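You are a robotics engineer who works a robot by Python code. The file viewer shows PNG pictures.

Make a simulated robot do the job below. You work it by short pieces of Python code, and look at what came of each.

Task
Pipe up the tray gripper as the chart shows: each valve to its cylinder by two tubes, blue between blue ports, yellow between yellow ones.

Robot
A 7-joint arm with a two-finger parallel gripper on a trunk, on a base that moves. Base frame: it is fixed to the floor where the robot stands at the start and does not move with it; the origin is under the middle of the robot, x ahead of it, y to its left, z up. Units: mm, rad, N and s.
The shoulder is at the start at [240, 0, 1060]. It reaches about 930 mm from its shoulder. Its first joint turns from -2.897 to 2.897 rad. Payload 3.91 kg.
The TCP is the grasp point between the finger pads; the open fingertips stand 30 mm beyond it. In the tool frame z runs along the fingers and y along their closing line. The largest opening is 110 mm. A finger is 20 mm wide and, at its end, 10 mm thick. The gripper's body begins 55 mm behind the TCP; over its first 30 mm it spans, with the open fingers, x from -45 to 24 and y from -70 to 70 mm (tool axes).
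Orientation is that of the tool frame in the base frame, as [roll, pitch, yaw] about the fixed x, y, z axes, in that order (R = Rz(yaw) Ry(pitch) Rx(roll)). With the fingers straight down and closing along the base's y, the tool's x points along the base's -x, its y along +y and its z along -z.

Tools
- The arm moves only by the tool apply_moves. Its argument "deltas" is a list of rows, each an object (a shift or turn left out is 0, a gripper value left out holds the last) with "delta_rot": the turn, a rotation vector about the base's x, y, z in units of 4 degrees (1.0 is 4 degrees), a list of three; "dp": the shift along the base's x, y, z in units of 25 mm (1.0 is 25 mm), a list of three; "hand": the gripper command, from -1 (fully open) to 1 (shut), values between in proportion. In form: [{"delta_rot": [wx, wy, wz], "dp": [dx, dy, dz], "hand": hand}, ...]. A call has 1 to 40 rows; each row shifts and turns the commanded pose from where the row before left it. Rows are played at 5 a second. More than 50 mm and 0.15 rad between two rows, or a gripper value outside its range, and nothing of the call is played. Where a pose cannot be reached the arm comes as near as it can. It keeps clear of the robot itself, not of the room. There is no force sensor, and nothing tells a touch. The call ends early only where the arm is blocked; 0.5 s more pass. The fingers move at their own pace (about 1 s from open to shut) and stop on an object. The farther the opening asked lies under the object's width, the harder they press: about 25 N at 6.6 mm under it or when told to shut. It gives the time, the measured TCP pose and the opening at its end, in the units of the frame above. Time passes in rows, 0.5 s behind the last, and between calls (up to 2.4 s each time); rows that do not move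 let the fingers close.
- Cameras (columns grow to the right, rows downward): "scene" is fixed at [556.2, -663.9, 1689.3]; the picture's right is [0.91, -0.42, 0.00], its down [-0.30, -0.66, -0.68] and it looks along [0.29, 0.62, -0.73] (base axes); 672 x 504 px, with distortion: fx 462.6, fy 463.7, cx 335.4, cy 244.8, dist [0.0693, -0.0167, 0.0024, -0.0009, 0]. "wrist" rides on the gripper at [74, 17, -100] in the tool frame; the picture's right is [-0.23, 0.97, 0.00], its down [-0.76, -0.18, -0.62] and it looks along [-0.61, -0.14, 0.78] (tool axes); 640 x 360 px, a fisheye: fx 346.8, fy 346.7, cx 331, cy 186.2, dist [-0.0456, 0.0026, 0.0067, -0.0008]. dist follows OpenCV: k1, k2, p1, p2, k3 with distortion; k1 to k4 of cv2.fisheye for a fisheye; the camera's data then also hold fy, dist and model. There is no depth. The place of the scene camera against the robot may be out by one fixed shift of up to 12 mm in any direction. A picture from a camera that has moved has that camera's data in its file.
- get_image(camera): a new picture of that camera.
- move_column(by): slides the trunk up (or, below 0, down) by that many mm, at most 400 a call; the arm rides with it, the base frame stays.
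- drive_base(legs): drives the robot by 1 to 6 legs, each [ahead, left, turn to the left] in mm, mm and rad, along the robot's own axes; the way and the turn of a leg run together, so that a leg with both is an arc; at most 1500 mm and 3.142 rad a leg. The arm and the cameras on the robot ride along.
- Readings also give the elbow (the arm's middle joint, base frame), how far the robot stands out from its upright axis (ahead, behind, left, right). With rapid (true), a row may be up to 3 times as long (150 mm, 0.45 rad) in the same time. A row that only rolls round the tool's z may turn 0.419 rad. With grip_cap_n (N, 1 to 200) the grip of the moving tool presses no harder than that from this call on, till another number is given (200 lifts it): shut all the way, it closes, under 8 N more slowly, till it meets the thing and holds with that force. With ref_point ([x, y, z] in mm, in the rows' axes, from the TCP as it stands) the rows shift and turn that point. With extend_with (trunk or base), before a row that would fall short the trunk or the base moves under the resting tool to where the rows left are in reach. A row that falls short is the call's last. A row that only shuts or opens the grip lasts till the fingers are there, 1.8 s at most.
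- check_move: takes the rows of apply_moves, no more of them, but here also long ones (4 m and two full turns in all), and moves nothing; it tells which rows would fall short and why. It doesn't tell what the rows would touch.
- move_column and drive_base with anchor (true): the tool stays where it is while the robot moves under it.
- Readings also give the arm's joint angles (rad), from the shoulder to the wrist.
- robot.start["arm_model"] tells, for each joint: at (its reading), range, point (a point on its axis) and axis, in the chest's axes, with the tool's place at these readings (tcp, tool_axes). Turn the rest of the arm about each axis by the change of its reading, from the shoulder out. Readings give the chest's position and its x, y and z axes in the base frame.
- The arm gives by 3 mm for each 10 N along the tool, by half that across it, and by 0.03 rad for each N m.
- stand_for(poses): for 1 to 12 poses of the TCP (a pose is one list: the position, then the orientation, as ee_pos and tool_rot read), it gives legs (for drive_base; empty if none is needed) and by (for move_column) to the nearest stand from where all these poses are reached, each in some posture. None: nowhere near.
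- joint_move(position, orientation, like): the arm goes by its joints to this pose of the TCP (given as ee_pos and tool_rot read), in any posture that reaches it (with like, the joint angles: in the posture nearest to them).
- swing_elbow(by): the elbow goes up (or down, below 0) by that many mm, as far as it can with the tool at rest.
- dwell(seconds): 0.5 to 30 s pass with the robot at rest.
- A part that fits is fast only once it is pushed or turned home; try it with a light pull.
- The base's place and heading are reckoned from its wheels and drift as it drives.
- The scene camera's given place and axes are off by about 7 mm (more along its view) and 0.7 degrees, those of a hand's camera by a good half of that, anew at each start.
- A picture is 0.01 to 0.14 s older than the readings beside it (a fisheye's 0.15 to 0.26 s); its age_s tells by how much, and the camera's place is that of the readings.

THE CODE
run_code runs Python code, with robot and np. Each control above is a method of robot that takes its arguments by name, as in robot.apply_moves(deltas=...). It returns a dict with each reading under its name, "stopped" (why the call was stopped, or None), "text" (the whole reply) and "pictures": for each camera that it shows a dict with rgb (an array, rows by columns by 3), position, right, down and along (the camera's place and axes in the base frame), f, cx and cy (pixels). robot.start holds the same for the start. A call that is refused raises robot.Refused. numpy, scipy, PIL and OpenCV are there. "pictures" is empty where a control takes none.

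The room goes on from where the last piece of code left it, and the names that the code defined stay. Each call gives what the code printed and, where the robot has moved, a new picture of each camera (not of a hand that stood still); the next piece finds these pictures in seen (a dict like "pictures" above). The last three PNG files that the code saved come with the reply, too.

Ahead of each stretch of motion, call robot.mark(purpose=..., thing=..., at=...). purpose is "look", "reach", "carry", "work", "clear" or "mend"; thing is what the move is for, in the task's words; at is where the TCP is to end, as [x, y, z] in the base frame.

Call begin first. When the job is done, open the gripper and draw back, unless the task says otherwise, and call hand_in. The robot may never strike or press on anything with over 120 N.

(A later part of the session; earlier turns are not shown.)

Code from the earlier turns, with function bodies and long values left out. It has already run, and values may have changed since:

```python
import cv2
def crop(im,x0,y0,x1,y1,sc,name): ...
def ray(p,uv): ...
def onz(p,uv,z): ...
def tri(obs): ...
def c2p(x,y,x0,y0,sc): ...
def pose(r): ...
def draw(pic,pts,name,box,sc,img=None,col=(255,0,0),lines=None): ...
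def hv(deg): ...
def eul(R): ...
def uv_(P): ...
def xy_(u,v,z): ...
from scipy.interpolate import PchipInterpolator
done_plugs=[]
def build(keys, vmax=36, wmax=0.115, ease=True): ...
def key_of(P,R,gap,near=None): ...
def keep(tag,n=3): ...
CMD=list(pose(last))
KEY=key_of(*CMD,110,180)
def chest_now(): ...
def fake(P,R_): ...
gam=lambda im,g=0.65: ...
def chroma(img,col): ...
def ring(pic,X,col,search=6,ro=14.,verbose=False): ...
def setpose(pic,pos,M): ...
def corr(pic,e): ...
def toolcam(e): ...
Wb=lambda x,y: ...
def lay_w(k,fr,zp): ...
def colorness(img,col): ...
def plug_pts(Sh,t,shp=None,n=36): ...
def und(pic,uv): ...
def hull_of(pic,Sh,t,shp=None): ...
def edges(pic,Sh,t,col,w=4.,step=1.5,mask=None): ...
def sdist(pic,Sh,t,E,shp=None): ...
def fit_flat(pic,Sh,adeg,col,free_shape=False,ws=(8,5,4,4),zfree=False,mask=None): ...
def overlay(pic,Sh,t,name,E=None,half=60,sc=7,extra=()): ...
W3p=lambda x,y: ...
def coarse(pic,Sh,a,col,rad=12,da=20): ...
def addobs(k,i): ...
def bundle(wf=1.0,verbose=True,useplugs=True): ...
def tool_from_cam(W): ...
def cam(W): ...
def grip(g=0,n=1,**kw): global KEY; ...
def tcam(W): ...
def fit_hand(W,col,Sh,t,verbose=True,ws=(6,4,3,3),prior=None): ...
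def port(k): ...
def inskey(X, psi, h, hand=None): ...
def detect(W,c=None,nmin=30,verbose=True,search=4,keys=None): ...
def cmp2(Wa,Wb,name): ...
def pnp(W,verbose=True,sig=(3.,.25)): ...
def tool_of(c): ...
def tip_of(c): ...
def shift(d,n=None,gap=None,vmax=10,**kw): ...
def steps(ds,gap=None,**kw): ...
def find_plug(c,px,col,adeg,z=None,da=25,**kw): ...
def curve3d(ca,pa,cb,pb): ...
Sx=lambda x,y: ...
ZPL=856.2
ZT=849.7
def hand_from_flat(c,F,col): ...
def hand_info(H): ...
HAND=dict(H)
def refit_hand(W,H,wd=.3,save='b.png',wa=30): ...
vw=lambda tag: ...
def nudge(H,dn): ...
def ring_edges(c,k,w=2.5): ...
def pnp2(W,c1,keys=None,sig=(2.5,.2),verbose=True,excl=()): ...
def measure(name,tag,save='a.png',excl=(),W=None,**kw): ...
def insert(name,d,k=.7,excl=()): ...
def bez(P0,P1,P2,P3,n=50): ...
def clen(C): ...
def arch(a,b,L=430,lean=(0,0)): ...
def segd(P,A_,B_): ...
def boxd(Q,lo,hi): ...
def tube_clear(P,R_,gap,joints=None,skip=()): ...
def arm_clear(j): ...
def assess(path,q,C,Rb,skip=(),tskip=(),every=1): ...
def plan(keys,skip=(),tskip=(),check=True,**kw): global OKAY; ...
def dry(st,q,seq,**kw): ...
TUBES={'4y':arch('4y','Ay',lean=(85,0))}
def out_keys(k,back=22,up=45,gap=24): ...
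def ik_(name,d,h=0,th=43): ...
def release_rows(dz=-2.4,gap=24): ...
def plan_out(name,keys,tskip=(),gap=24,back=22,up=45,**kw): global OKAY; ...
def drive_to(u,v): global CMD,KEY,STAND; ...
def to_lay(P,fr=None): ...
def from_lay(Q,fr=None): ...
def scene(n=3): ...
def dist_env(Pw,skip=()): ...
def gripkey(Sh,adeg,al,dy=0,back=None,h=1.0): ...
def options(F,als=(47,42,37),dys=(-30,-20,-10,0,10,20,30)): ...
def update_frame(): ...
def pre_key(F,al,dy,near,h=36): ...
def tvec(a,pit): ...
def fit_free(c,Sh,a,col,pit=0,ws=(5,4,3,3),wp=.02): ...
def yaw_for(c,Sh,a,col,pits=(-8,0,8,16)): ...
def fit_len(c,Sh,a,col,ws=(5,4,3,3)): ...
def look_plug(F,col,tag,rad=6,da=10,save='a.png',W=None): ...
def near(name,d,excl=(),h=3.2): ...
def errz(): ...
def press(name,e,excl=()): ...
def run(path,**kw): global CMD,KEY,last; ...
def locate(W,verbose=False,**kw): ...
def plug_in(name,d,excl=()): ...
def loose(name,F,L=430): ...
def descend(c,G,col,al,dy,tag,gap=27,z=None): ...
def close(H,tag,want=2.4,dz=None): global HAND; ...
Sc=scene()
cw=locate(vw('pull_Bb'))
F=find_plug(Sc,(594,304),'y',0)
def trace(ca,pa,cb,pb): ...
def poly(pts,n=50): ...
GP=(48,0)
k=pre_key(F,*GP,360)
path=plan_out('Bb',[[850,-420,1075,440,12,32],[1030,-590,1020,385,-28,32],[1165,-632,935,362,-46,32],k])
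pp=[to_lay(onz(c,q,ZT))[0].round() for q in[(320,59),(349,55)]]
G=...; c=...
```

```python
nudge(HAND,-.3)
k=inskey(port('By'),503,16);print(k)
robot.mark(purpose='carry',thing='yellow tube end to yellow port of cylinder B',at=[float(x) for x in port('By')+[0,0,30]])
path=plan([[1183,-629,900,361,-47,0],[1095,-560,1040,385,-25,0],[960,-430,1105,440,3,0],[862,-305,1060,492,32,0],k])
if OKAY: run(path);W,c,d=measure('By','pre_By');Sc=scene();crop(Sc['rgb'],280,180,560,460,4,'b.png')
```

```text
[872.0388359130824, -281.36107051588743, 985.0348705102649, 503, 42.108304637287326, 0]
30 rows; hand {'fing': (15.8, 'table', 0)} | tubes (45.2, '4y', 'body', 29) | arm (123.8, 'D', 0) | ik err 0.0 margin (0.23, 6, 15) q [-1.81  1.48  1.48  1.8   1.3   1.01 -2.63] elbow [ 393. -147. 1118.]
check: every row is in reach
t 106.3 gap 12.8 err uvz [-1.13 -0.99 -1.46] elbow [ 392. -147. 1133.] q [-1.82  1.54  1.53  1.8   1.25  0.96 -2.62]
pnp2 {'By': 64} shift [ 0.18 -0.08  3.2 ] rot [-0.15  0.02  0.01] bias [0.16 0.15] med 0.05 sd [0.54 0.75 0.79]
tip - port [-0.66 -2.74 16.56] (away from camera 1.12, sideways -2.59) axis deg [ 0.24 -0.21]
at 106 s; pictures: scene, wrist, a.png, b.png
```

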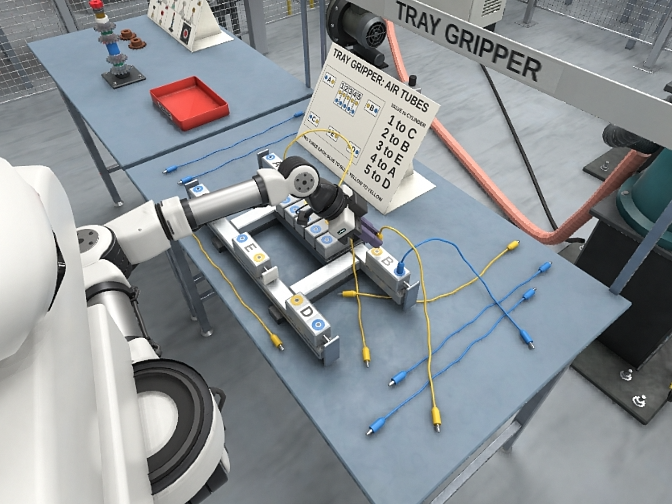

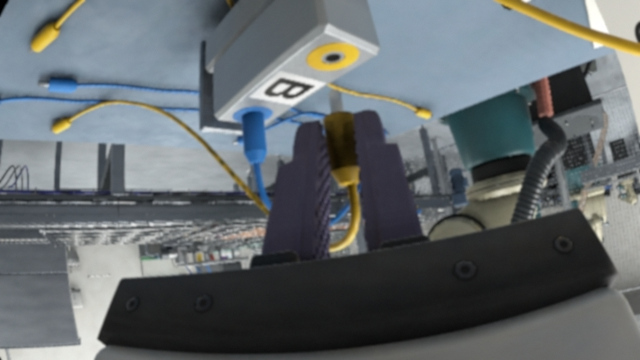

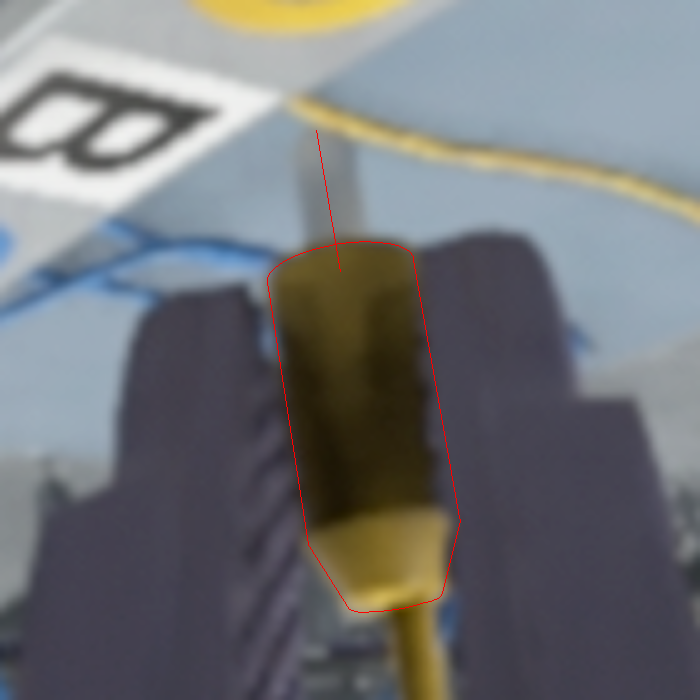

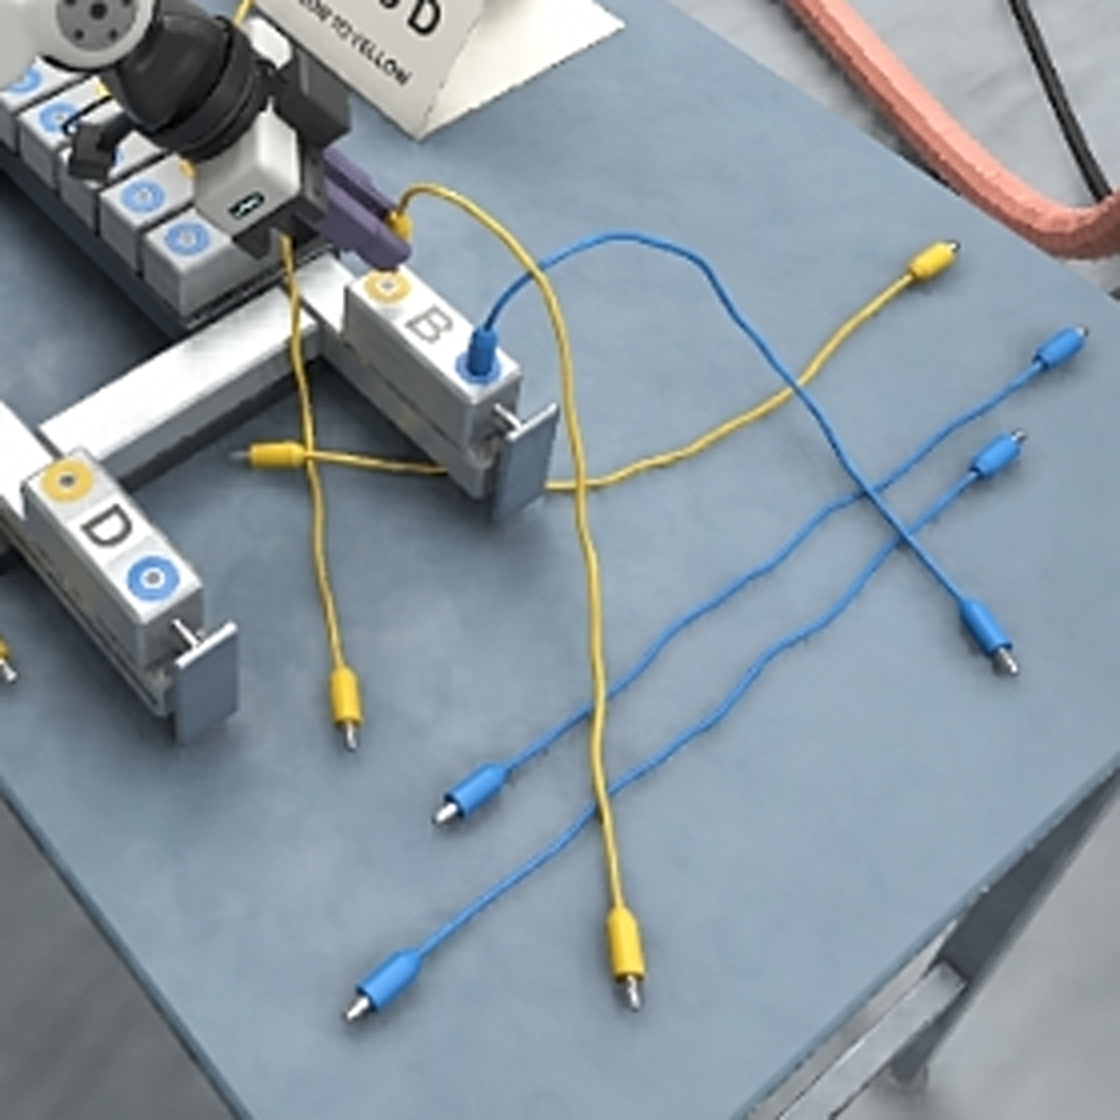

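```python
def yaw_hand(mm):
    t=HAND['t'];t2=t+np.array([0,mm/31,0]);t2/=np.linalg.norm(t2);HAND['Sh']=HAND['Sh']-17*t+17*t2;HAND['t']=t2
yaw_hand(.65);W,c,d=measure('By','',W=W);e=plug_in('By',d)
```

```text
pnp2 {'By': 64} shift [ 0.18 -0.08  3.2 ] rot [-0.15  0.02  0.01] bias [0.16 0.15] med 0.05 sd [0.54 0.75 0.79]
tip - port [-0.27 -2.22 16.57] (away from camera 1.12, sideways -1.94) axis deg [0.96 0.75]
t 107.2 gap 12.8 err uvz [ 0.24 -0.08  0.01] elbow [ 390. -145. 1129.] q [-1.82  1.52  1.55  1.8   1.26  0.95 -2.6 ]
pnp2 {'By': 60} shift [-0.91 -0.48  0.42] rot [-0.19  0.01  0.07] bias [0.16 0.15] med 0.04 sd [0.53 0.8  0.82]
tip - port [1.04 0.84 3.04] (away from camera 0.33, sideways 1.29) axis deg [1.05 0.88]
t 108.2 gap 12.8 err uvz [-0.52 -0.58  0.55] elbow [ 389. -144. 1120.] q [-1.82  1.51  1.56  1.8   1.27  0.93 -2.6 ]
pnp2 {'By': 59} shift [-0.12  0.06  2.06] rot [-0.17  0.02  0.01] bias [0.16 0.15] med 0.07 sd [0.52 0.75 0.82]
tip - port [-0.49  1.09 -4.27] (away from camera -1.05, sideways 0.57) axis deg [1.22 0.8 ]
t 109.3 gap 12.8 err uvz [-2.25 -0.49  9.51] elbow [ 388. -145. 1116.] q [-1.83  1.49  1.57  1.8   1.27  0.92 -2.58]
no rings
pnp2 {'By': 21} shift [ 1.23 -3.16 -2.28] rot [-0.03 -0.01 -0.01] bias [0.16 0.18] med 0.08 sd [0.52 0.75 2.06]
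tip - port [  2.06  -1.62 -14.41] (away from camera 2.62, sideways -0.05) axis deg [1.99 0.34]
t 110.1 gap 12.8 err uvz [-1.51  0.88 -2.3 ] elbow [ 393. -146. 1124.] q [-1.82  1.5   1.57  1.8   1.27  0.93 -2.59]
no rings
pnp2 {'By': 35} shift [ 0.48 -1.75 -1.79] rot [-0.04 -0.    1.38] bias [ 0.16 -0.48] med 0.20 sd [0.54 0.65 2.68]
tip - port [  1.25   0.15 -13.17] (away from camera 0.91, sideways 0.87) axis deg [2.01 1.77]
CAME UP pull err -2.3
at 110 s; pictures: scene, wrist, a.png, b.png
```

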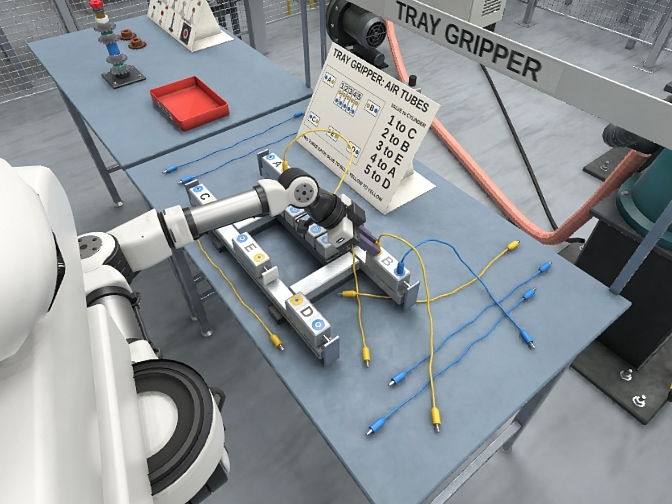

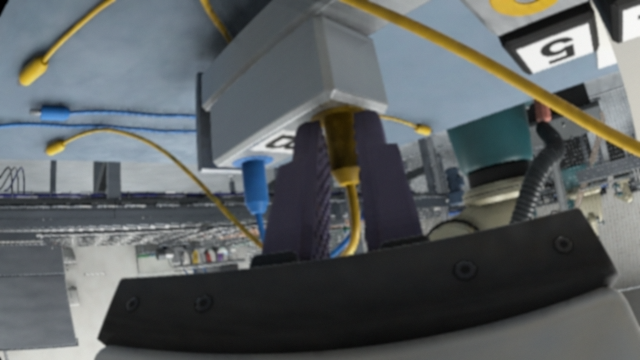

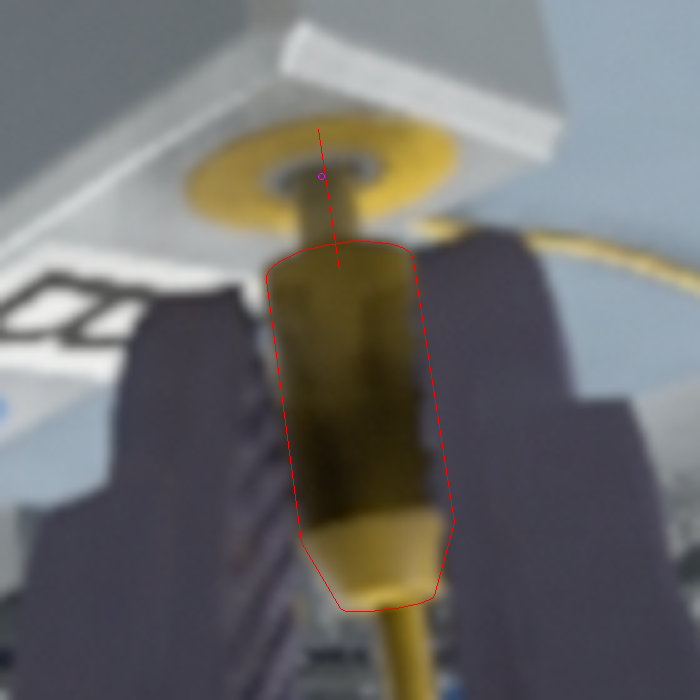

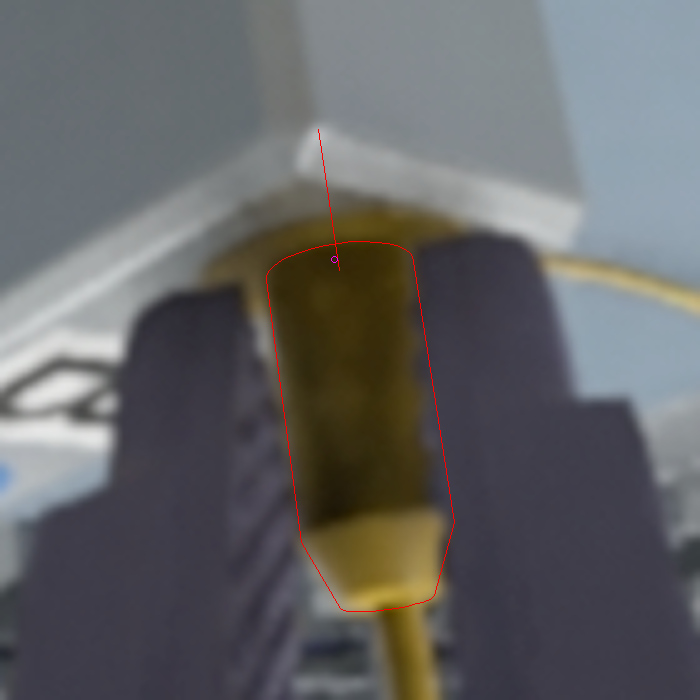

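```python
def imshift(Wa,Wb,box=(300,78,400,112)):
    x0,y0,x1,y1=box;a=cv2.cvtColor(Wa['rgb'],cv2.COLOR_RGB2GRAY).astype(np.float32);b=cv2.cvtColor(Wb['rgb'],cv2.COLOR_RGB2GRAY).astype(np.float32)
    M=np.float32([[1,0,x0],[0,1,y0]]);cc,M=cv2.findTransformECC(a[y0:y1,x0:x1],b,M,cv2.MOTION_TRANSLATION,(3,100,1e-5),None,1)
    return (M[:,2]-[x0,y0])*.4,cc
print('mm shift home->pull',imshift(vw('home_By'),vw('pull_By')))
print('for comparison',imshift(vw('home_Bb'),vw('pull_Bb')),imshift(vw('home_Ay'),vw('pull2_Ay')))
cmp2(vw('home_By'),vw('pull_By'),'a.png')
Wp=vw('pull_By');done_plugs.append('By');print(ring_edges(cam(Wp),'5y') is None)
```

```text
mm shift home->pull (array([-0.05, -0.02]), 0.9977416788379121)
for comparison (array([0.03, 0.  ]), 0.9987213664766593) (array([-0.2 , -0.11]), 0.9748413571292952)
True
at 110 s; pictures: a.png
```

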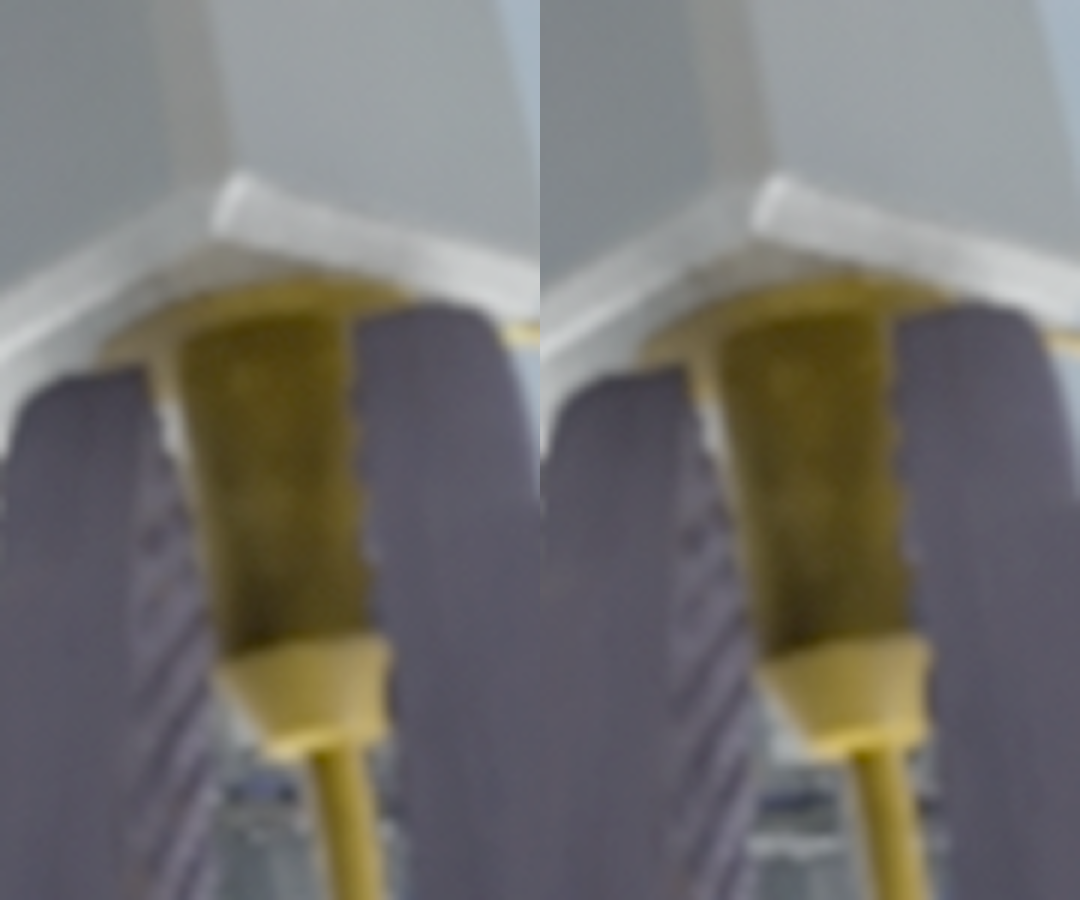

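```python
def press(name,e,excl=()):
    rest=e[2]+14+5.8-min(max(0,errz()),3)*.3
    steps([[0,0,-rest*f] for f in(.26,.24,.2,.17,.13)]);W1_,c,e1=measure(name,'home_'+name,save=None,excl=excl)
    if e1[2]>-12.8: print('NOT HOME?');cmp2(W1_,W1_,'b.png');return None
    up=errz()+2.6
    steps([[0,0,up*f] for f in(.38,.36,.26)]);W,c,e2=measure(name,'pull_'+name,save='b.png',excl=excl)
    sh,cc=imshift(W1_,W);print('HOLDS' if abs(sh[1])<.4 else 'CAME UP',sh,round(cc,3),'pull err %.1f'%errz());return e2
Sc=scene();F=find_plug(Sc,(436,416),'y',238)
TUBES['By']=poly([[880,-291,971],[884,-305,1015],[880,-365,1015],[850,-430,940],[815,-490,875],uv_(F['Sh']-30*hv(F['a']))])
draw(Sc,[],'a.png',(300,180,560,460),3,lines=[from_lay(t) for t in TUBES.values()])
GP=(46,0);k=pre_key(F,*GP,240);print(k)
robot.mark(purpose='reach',thing='free end of the yellow tube from cylinder B',at=[float(x) for x in F['Sh']+[0,0,25]])
path=plan_out('By',[[760,-370,1090,430,10,32],[735,-530,1060,310,-12,32],[748,-575,960,248,-40,32],k])
```

```text
plug shoulder [ 740.11 -607.46  856.2 ] a 232.1 rms 0.19 32
[np.float64(752.093257291142), np.float64(-592.0681471851121), np.float64(899.4506631499944), np.float64(232.09820930584894), -46, 32]
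48 rows; hand {'fing': (13.3, 'B', 0)} | tubes (12.1, 'By', 'fing', 0) | arm (39.3, 'D', 47) | ik err 0.0 margin (0.29, 6, 20) q [-1.24  1.22  1.52  1.8   1.11  1.58  1.41] elbow [ 571. -238. 1023.]
check: every row is in reach
at 110 s; pictures: scene, wrist, a.png
```

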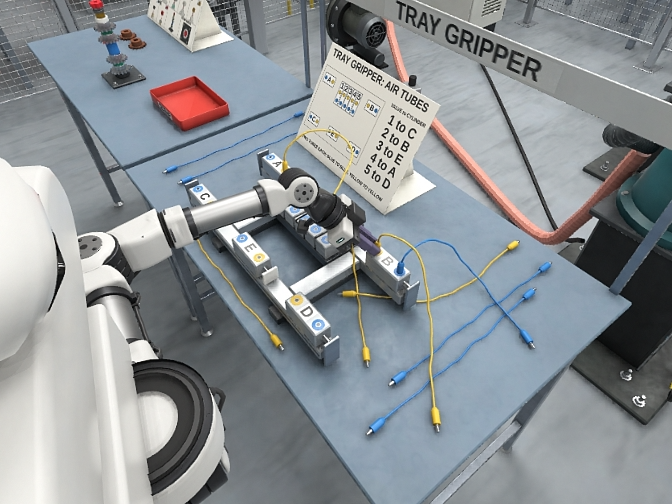

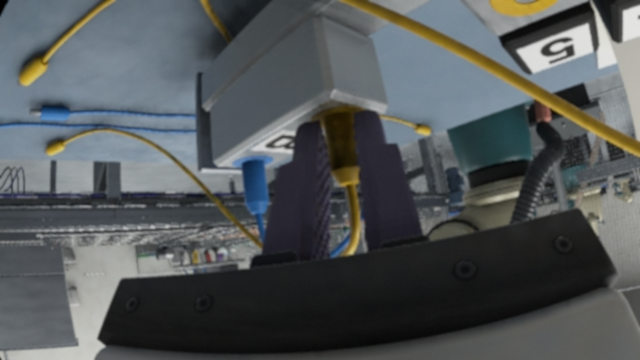

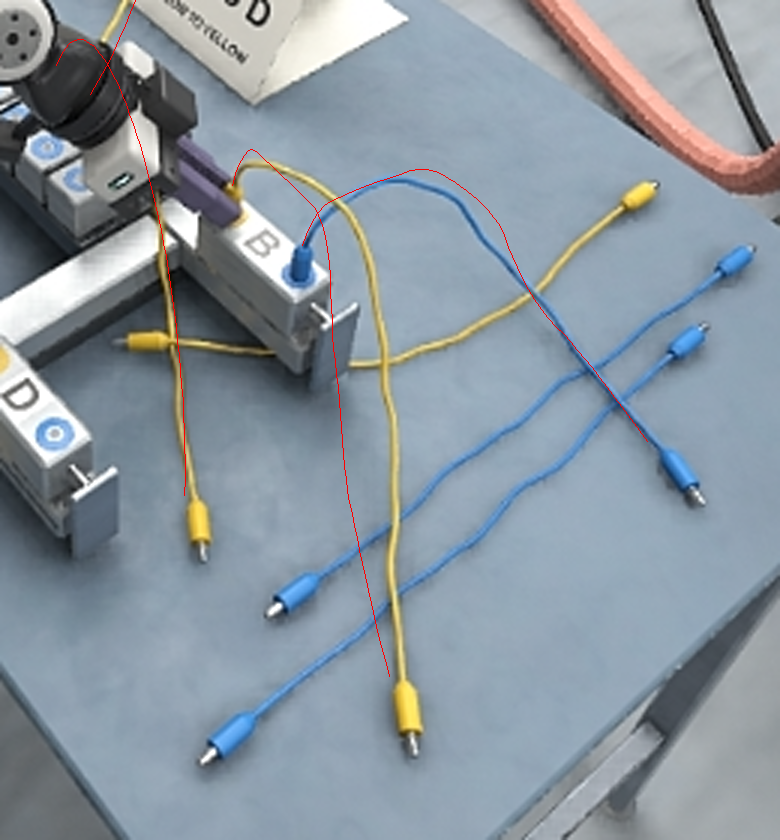

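```python
TUBES['By']=poly([[880,-291,971],[890,-310,1005],[900,-370,1000],[880,-440,925],[835,-500,870],to_lay(F['Sh']-30*hv(F['a']))[0]])
_build=build
def build(keys,vmax=36,wmax=0.115,ease=True,nmax=38):
    p=_build(keys,vmax,wmax,ease)
    for v,w in((42,.13),(47,.143)):
        if len(p)>nmax and vmax>=36: p=_build(keys,v,w,ease)
    return p
path=plan_out('By',[[760,-380,1085,425,10,32],[735,-535,1050,305,-14,32],[748,-577,955,246,-41,32],k])
def look_plug(F,col,tag,rad=6,da=10,save='a.png',W=None):
    W=W or keep(tag);c=cam(W);Sh,a=coarse(c,np.r_[F['Sh'][:2],ZPL],F['a'],col,rad=rad,da=da)
    G=fit_len(c,Sh,a,col);G0=fit_flat(c,G['Sh'],G['a'],col,ws=(4,3),zfree=True);zs=(G['Sh'][2],G0['Sh'][2]);rms=G['rms']
    G=fit_flat(c,np.r_[G['Sh'][:2],.35*zs[0]+.65*zs[1]],G['a'],col,ws=(4,3))
    print('plug shoulder',uv_(G['Sh']),'a %.1f'%(G['a']-13.3),'rms %.2f z by length %.1f by size %.1f'%(rms,*zs),len(G['E']))
    print('hand key',np.round(key_of(*tool_of(c),KEY[5],KEY[3]),2),'cmd',np.round(KEY,2))
    if save: overlay(c,G['Sh'],hv(G['a']),save,G['E'],half=70,sc=5)
    return W,c,G
if OKAY: run(path);W,c,G=look_plug(F,'y','pre6',rad=10)
```

```text
39 rows; hand {'fing': (17.7, 'B', 0)} | tubes (14.1, 'By', 'fing', 0) | arm (36.5, 'D', 38) | ik err 0.0 margin (0.29, 4, 27) q [-1.24  1.21  1.51  1.8   1.12  1.59  1.4 ] elbow [ 571. -239. 1019.]
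check: every row is in reach
t 119.0 gap 31.8 err uvz [ 0.67 -1.42 -1.63] elbow [ 561. -251.  992.] q [-1.25  1.1   1.4   1.83  1.2   1.69  1.31]
t 119.6 gap 31.8 err uvz [ 0.18 -2.63 -2.03] elbow [ 567. -255.  987.] q [-1.23  1.09  1.42  1.8   1.21  1.7   1.36]
plug shoulder [ 737.55 -608.27  856.13] a 231.0 rms 0.07 z by length 853.4 by size 857.6 98
hand key [ 751.   -595.59  898.56  231.95  -45.96   32.  ] cmd [ 752.09 -592.07  899.45  232.1   -46.     32.  ]
at 120 s; pictures: scene, wrist, a.png
```

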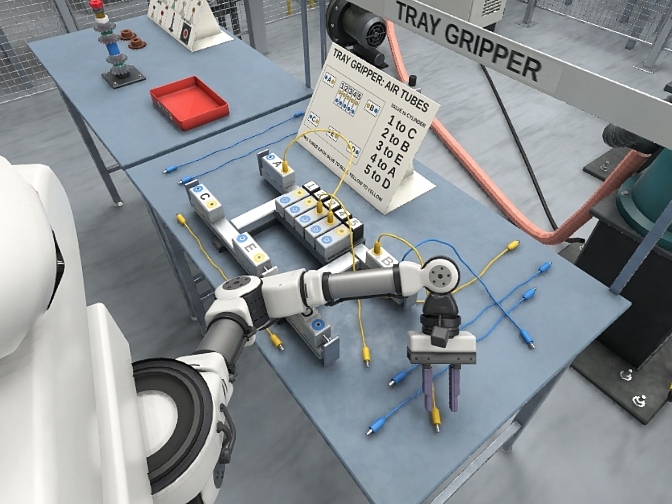

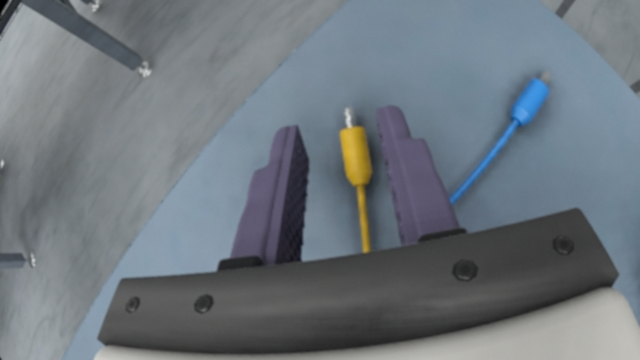

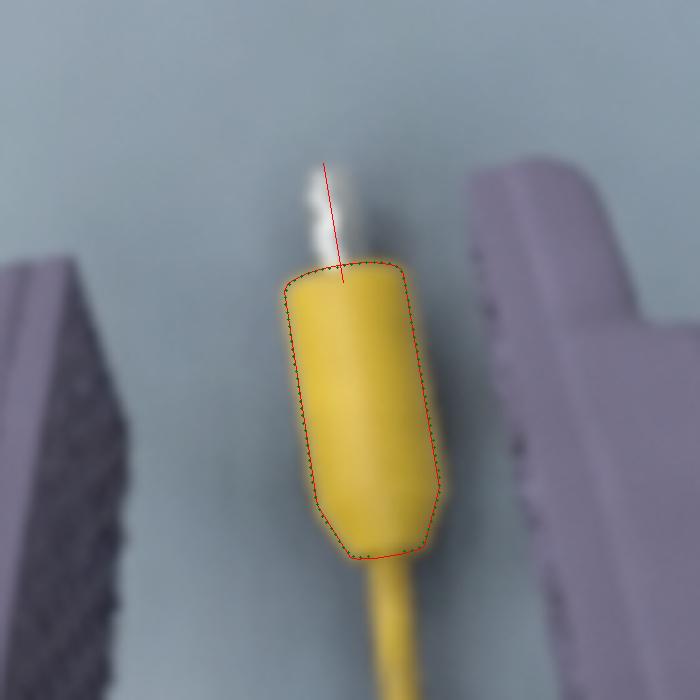

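```python
def elbow(by):
    global last
    r=robot.swing_elbow(by=by);last=r;print('elbow',uv_(r['elbow']).round(),'q',r['joint angles'],'err',uv_(pose(r)[0]-CMD[0]),r['stopped'],r['time_s'])
elbow(140)
W,c,G=look_plug(G,'y','pre6b',rad=4,save=None)
W,c,G,H=descend(c,G,'y',*GP,'at6');close(H,'grip6')
```

```text
elbow [ 586. -228. 1124.] q [-1.216, 1.538, 1.765, 1.803, 0.833, 1.323, 1.58] err [ 1.1  -1.82 -0.33] None 121.0
plug shoulder [ 738.9  -605.81  857.71] a 231.7 rms 0.07 z by length 855.0 by size 859.2 100
hand key [ 752.07 -593.88  897.67  232.    -45.79   32.  ] cmd [ 752.09 -592.07  899.45  232.1   -46.     32.  ]
5 rows; hand {'fing': (1.9, 'table', 4)} | tubes (3.0, 'By', 'fing', 4) | arm (50.9, 'B', 4) | ik err 0.0 margin (0.64, 2, 0) q [-1.22  1.46  1.79  1.79  0.91  1.32  1.6 ] elbow [ 586. -228. 1095.]
t 122.4 gap 27.7 err uvz [-1.68  0.93 -1.23] elbow [ 587. -229. 1105.] q [-1.22  1.48  1.82  1.79  0.88  1.3   1.61]
plug shoulder [ 738.16 -607.35  856.45] a 231.7 rms 0.08 z by length 855.0 by size 857.2 121
hand key [ 747.24 -594.62  862.96  232.03  -45.93   27.  ] cmd [ 748.4  -593.15  864.34  231.77  -46.     27.  ]
Sh [ 6.18 -0.   37.75] alpha 45.93 | far corner: 16.8 behind, 6.2 past axis | near corner 2.9 behind
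t 123.1 stopped None gap 12.6 q [-1.215, 1.485, 1.815, 1.787, 0.885, 1.299, 1.613] elbow [ 590.14 -228.18 1107.4 ] chest z 1142.3
slide 0.38 lateral -0.56 toward camera -1.31 yaw 0.3 tilt 0.0 rms 0.12 n 114
Sh [ 6.44 -0.24 38.03] alpha 45.93 | far corner: 17.2 behind, 6.2 past axis | near corner 3.3 behind
t [0.7  0.01 0.72]
at 123 s; pictures: scene, wrist, a.png, b.png
```

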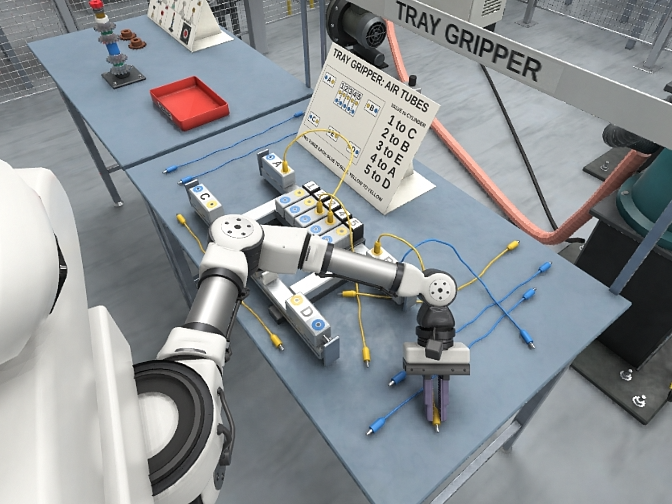

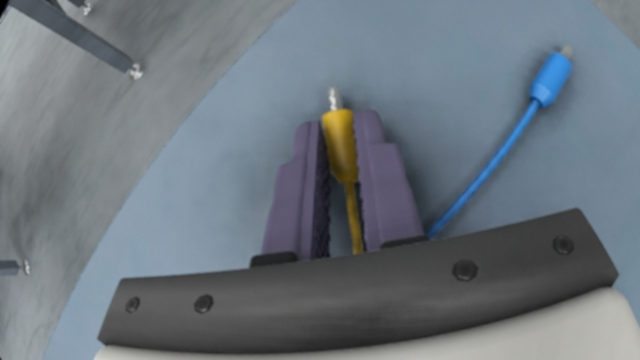

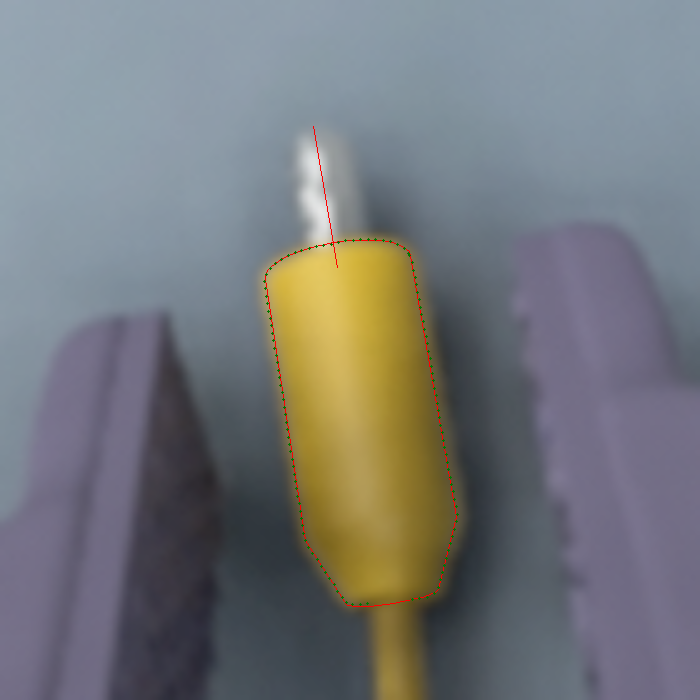

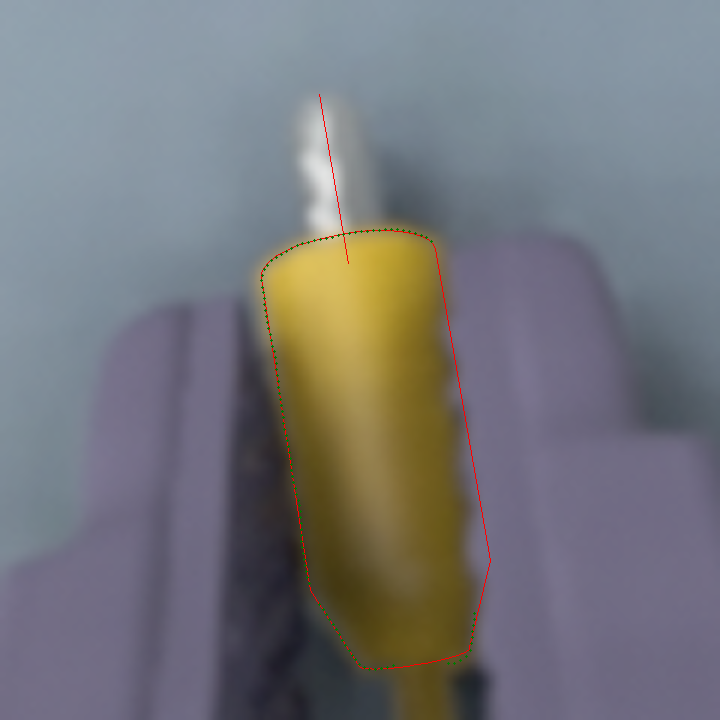

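```python
k=inskey(port('2y'),196,16);print(k)
robot.mark(purpose='carry',thing='yellow tube end to yellow port of valve 2',at=[float(x) for x in port('2y')+[0,0,30]])
path=plan([[746,-592,898,231,-45,0],[715,-490,1000,228,-28,0],[705,-330,1075,220,-6,0],[745,-160,1085,206,18,0],[828,-72,1025,197,41,0],k],tskip=('By',))
if OKAY: run(path);W,c,d=measure('2y','pre_2y');Sc=scene();crop(Sc['rgb'],240,100,520,380,4,'b.png')
```

```text
[848.5508133533546, -64.31356174346764, 986.7911453391457, 196, 44.07208807406418, 0]
22 rows; hand {'fing': (17.7, 'table', 0)} | tubes (29.0, '3y', 'fing', 21) | arm (65.0, 'B', 0) | ik err 0.0 margin (0.18, 7, 20) q [-1.96  1.46  1.45  1.72  1.89  0.96  2.82] elbow [ 340. -147. 1106.]
check: every row is in reach
t 127.9 gap 12.6 err uvz [-1.7  1.7 -0.6] elbow [ 339. -145. 1116.] q [-1.97  1.49  1.49  1.73  1.87  0.93  2.81]
pnp2 {'Ab': 55, '1b': 36, '1y': 64, '2b': 34, '2y': 64, '3b': 48, '4b': 64, '5b': 64, '5y': 64} shift [ 1.08 -0.62 -1.62] rot [-0.05 -0.06 -0.04] bias [0.11 0.  ] med 0.08 sd [0.07 0.08 0.05]
tip - port [-0.21  0.37 14.09] (away from camera -0.10, sideways 0.41) axis deg [-0.05  0.47]
at 128 s; pictures: scene, wrist, a.png, b.png
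```

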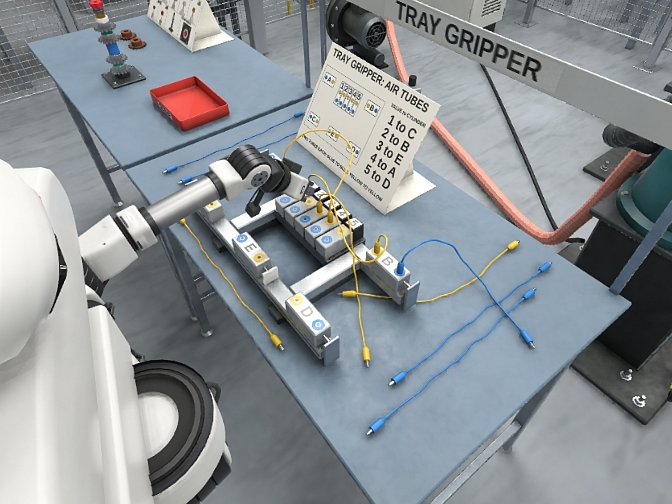

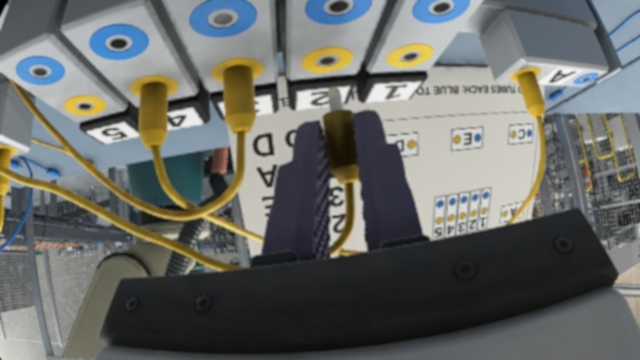

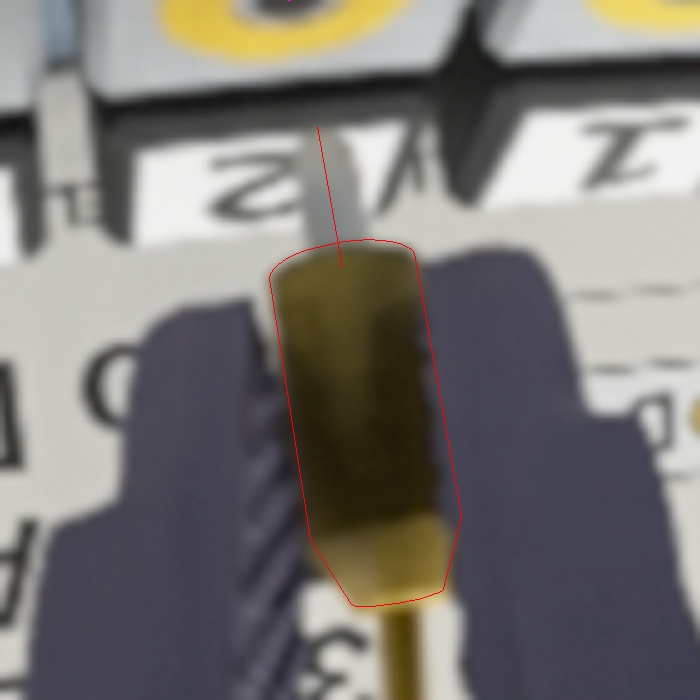

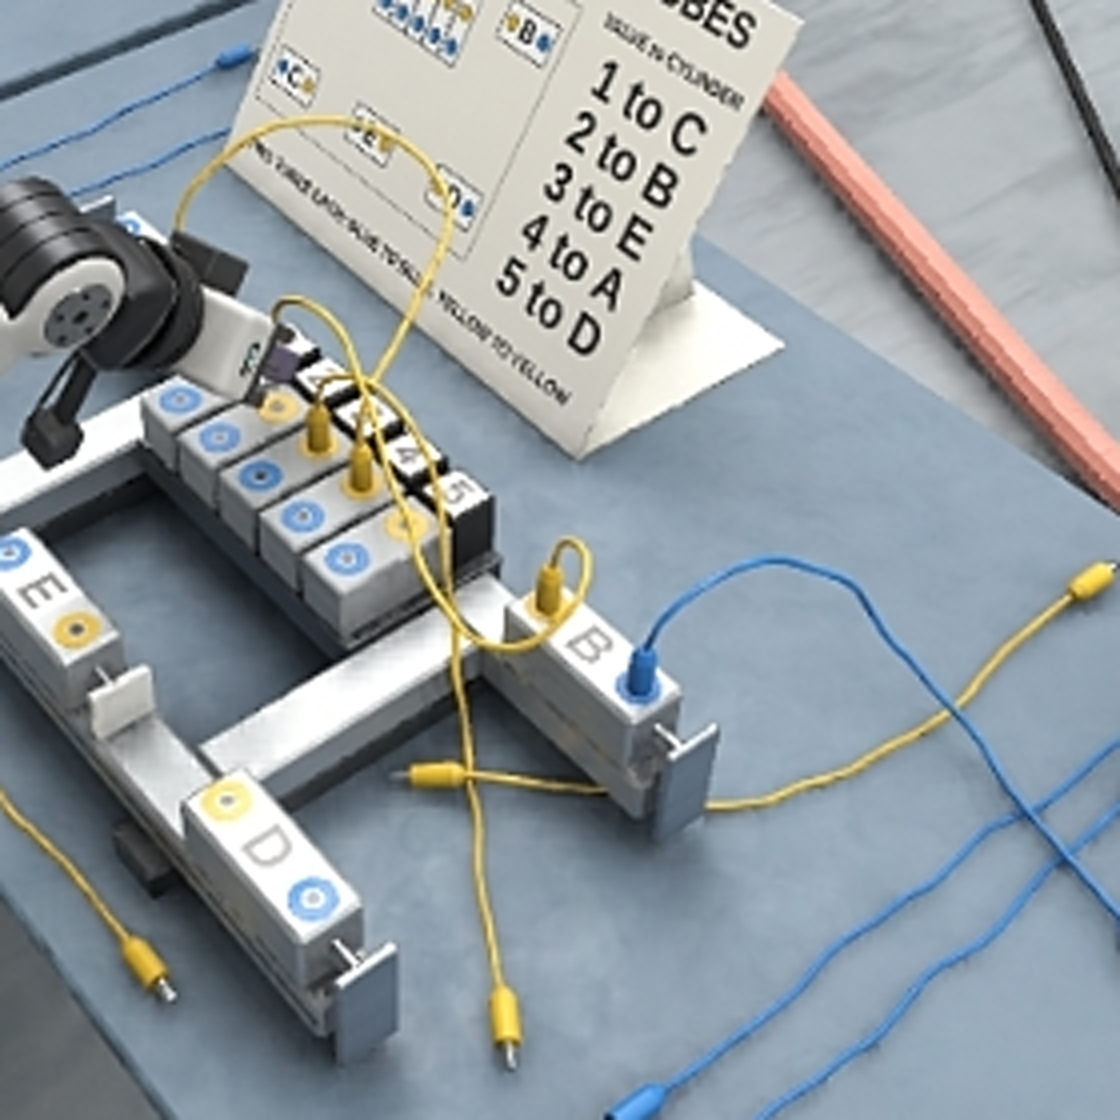

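```python
Sx=lambda x,y:c2p(x,y,240,100,4)
trace(c,[(235,268),(200,256),(160,241),(120,224),(80,205),(40,187),(15,172)],Sc,[Sx(*q) for q in[(275,320),(285,300),(315,305),(345,340),(362,390),(385,470),(415,555),(450,618),(500,648),(550,635),(585,590),(583,548),(565,542),(552,565)]])
k=inskey(port('2y'),196,16)
path=plan([[858,-35,1085,200,34,0],[895,-8,1158,205,24,0],[893,-52,1105,202,26,0],[856,-64,1020,197,41,0],k],tskip=('By',))
```

```text
[235 268] [[867.0, -123.0, 1029.0]]
[200 256] [[864.0, -137.0, 1022.0]]
[160 241] [[859.0, -153.0, 1013.0]]
[120 224] [[852.0, -170.0, 1004.0]]
[ 80 205] [[846.0, -188.0, 994.0]]
[ 40 187] [[839.0, -208.0, 985.0]]
[ 15 172] [[834.0, -224.0, 976.0], [901.0, -297.0, 950.0]]
13 rows; hand {'fing': (17.9, 'p3y', 12)} | tubes (29.0, '3y', 'fing', 12) | arm (154.3, 'E', 12) | ik err 2.0 margin (0.0, 7, 5) q [-1.97  1.51  1.5   1.72  1.86  0.91  2.8 ] elbow [ 338. -146. 1123.]
check: every row is in reach
at 128 s; pictures: scene, wrist
```

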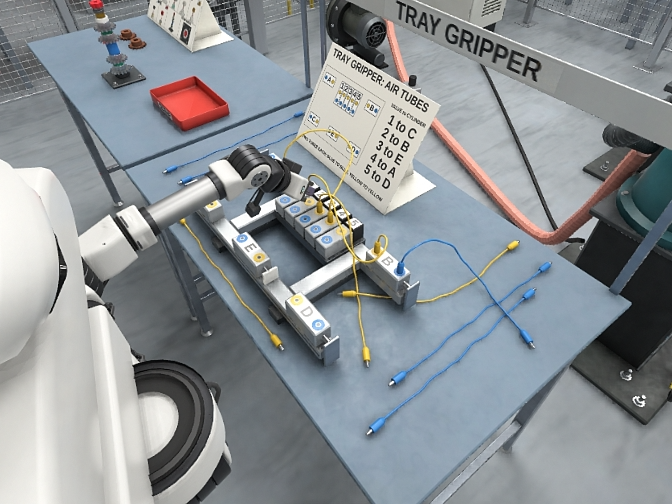

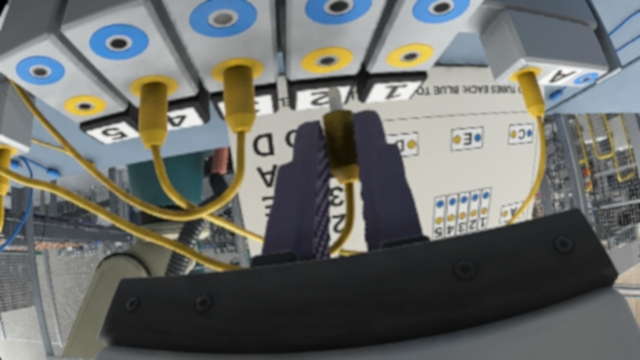

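```python
robot.mark(purpose='mend',thing='lay the yellow tube of valve 2 clear of the free ports',at=[float(x) for x in port('2y')+[0,0,30]])
path=plan([[860,-35,1085,204,34,0],[900,-8,1158,213,24,0],[900,-55,1108,209,26,0],[858,-65,1022,198,41,0],k],tskip=('By',),vmax=30)
if OKAY: run(path);W,c,d=measure('2y','pre_2yb');Sc=scene();crop(Sc['rgb'],240,100,520,380,4,'b.png')
```

```text
16 rows; hand {'fing': (17.9, 'p3y', 15)} | tubes (29.0, '3y', 'fing', 15) | arm (154.4, 'E', 15) | ik err 0.0 margin (0.14, 7, 7) q [-1.97  1.51  1.5   1.72  1.86  0.91  2.79] elbow [ 338. -146. 1125.]
check: every row is in reach
t 131.9 gap 12.6 err uvz [ 0.2  -2.03  1.  ] elbow [ 340. -146. 1120.] q [-1.97  1.48  1.5   1.73  1.89  0.92  2.79]
pnp2 {'Ab': 54, '1b': 24, '1y': 64, '2b': 21, '2y': 64, '3b': 32, '4b': 64, '5b': 64, '5y': 64} shift [ 1.83 -0.42  1.9 ] rot [ 0.08  0.06 -0.18] bias [0.1 0. ] med 0.07 sd [0.08 0.09 0.05]
tip - port [ 1.85 -2.03 18.58] (away from camera 1.22, sideways -2.46) axis deg [-0.07  0.22]
at 132 s; pictures: scene, wrist, a.png, b.png
```

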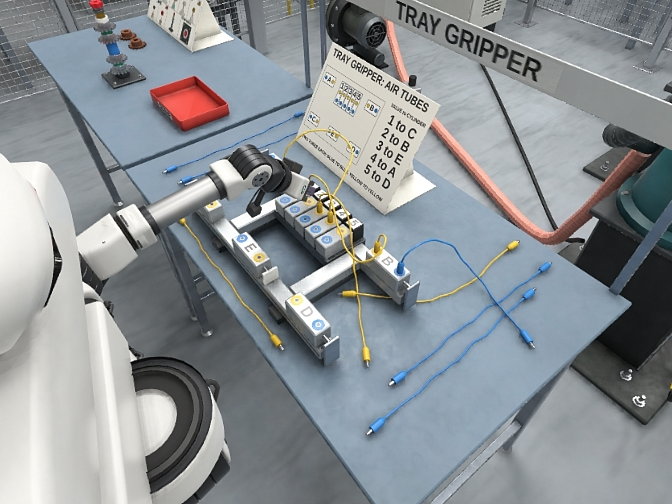

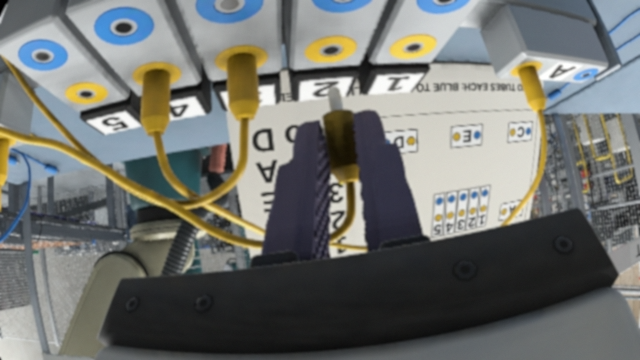

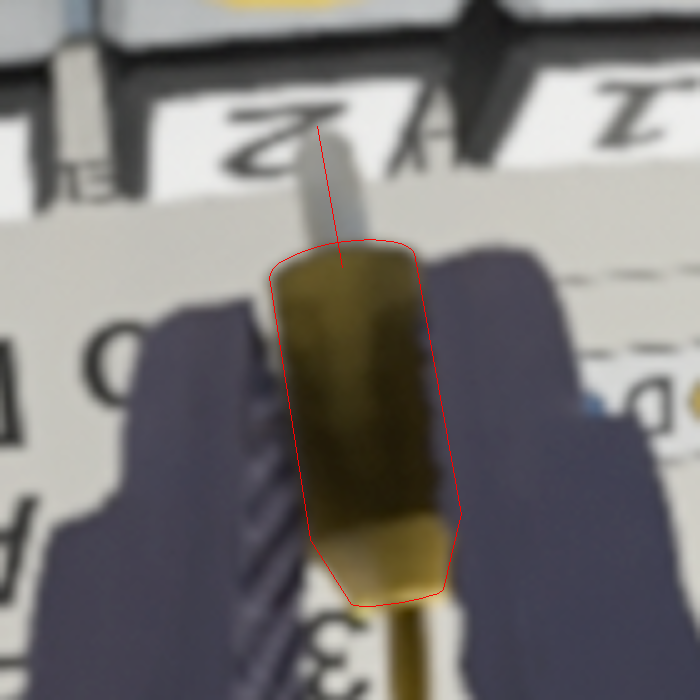

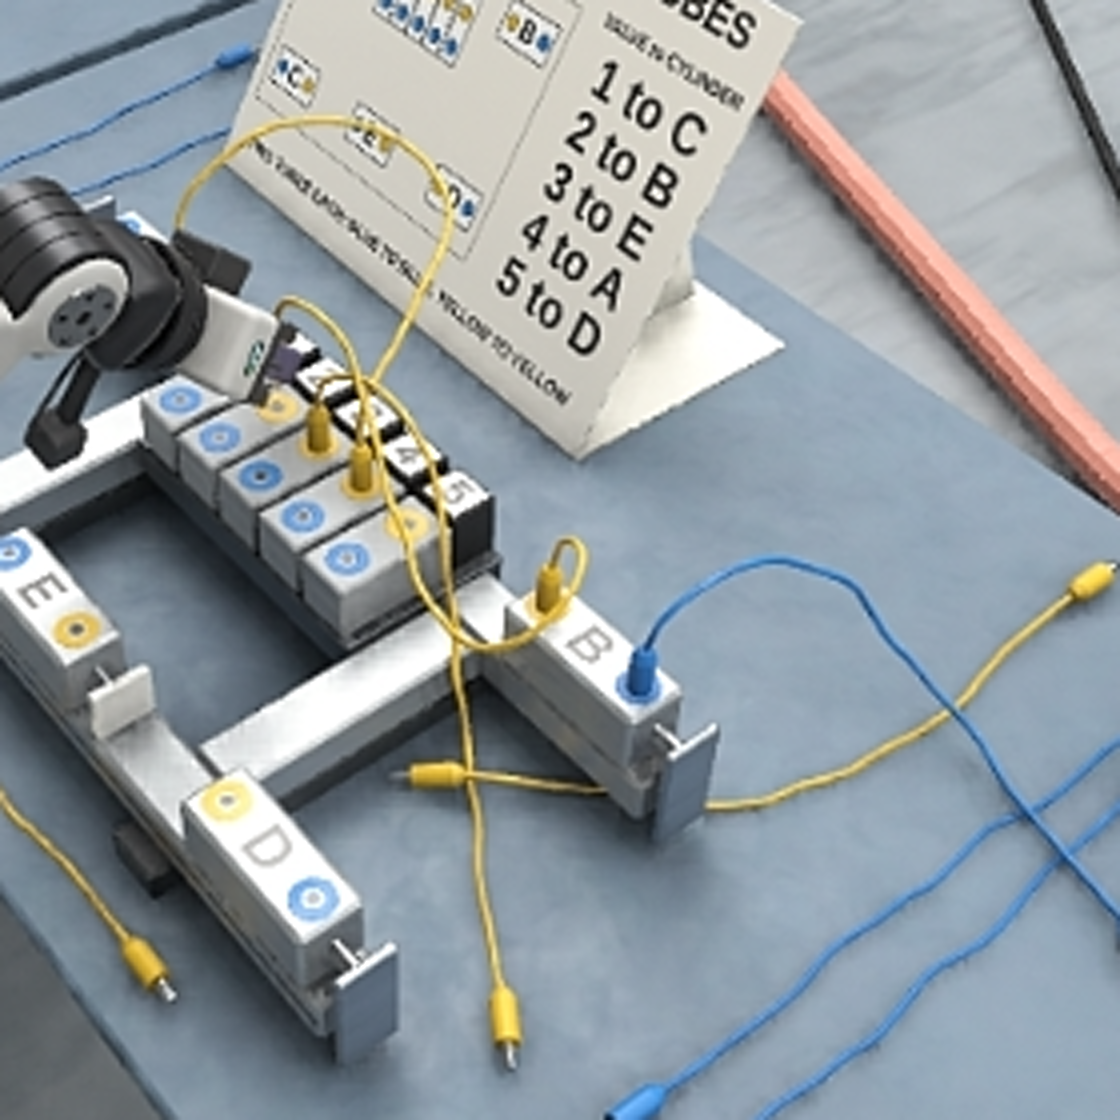

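```python
yaw_hand(.3);e=plug_in('2y',d)
```

```text
t 132.7 gap 12.6 err uvz [-0.91  0.08 -1.32] elbow [ 338. -149. 1115.] q [-1.97  1.46  1.52  1.73  1.91  0.9   2.8 ]
pnp2 {'Ab': 53, '1b': 64, '1y': 64, '2b': 64, '2y': 58, '3b': 64, '4b': 64, '5b': 64, '5y': 64} shift [-1.02 -0.09  1.78] rot [-0.07 -0.03 -0.11] bias [0.12 0.  ] med 0.08 sd [0.07 0.06 0.04]
tip - port [-1.42  1.32  1.36] (away from camera -1.00, sideways 1.66) axis deg [-0.13  0.88]
t 133.8 gap 12.6 err uvz [ 0.32 -1.36 -0.17] elbow [ 335. -148. 1109.] q [-1.97  1.45  1.53  1.73  1.93  0.89  2.79]
pnp2 {'Ab': 53, '1b': 64, '1y': 64, '2b': 64, '2y': 56, '3b': 64, '4b': 64, '5b': 64, '5y': 64} shift [ 1.75 -0.63  1.19] rot [-0.    0.02 -0.06] bias [0.12 0.02] med 0.08 sd [0.07 0.06 0.04]
tip - port [ 0.51  0.3  -5.94] (away from camera 0.57, sideways 0.15) axis deg [0.28 1.05]
t 134.9 gap 12.6 err uvz [-0.38 -2.12  7.5 ] elbow [ 334. -148. 1102.] q [-1.97  1.44  1.54  1.73  1.95  0.87  2.79]
pnp2 {'Ab': 41, '1b': 64, '1y': 64, '2b': 64, '2y': 43, '3b': 64, '4b': 64, '5b': 59, '5y': 64} shift [ 0.47 -0.42 -1.01] rot [ 0.04 -0.1  -0.13] bias [0.14 0.05] med 0.09 sd [0.07 0.06 0.04]
tip - port [  0.68   0.36 -14.57] (away from camera 0.75, sideways 0.16) axis deg [0.65 1.13]
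t 135.8 gap 12.6 err uvz [-0.02 -1.9  -2.4 ] elbow [ 335. -148. 1107.] q [-1.97  1.44  1.54  1.72  1.93  0.88  2.79]
pnp2 {'Ab': 41, '1b': 64, '1y': 64, '2b': 56, '2y': 40, '3b': 64, '4b': 64, '5b': 61, '5y': 64} shift [ 0.93  0.13 -0.83] rot [-0.28  0.05 -0.09] bias [0.13 0.06] med 0.09 sd [0.07 0.06 0.04]
tip - port [  0.61   0.35 -14.58] (away from camera 0.68, sideways 0.16) axis deg [0.33 0.96]
HOLDS [ 0.03 -0.04] 0.997 pull err -2.4
at 136 s; pictures: scene, wrist, a.png, b.png
```

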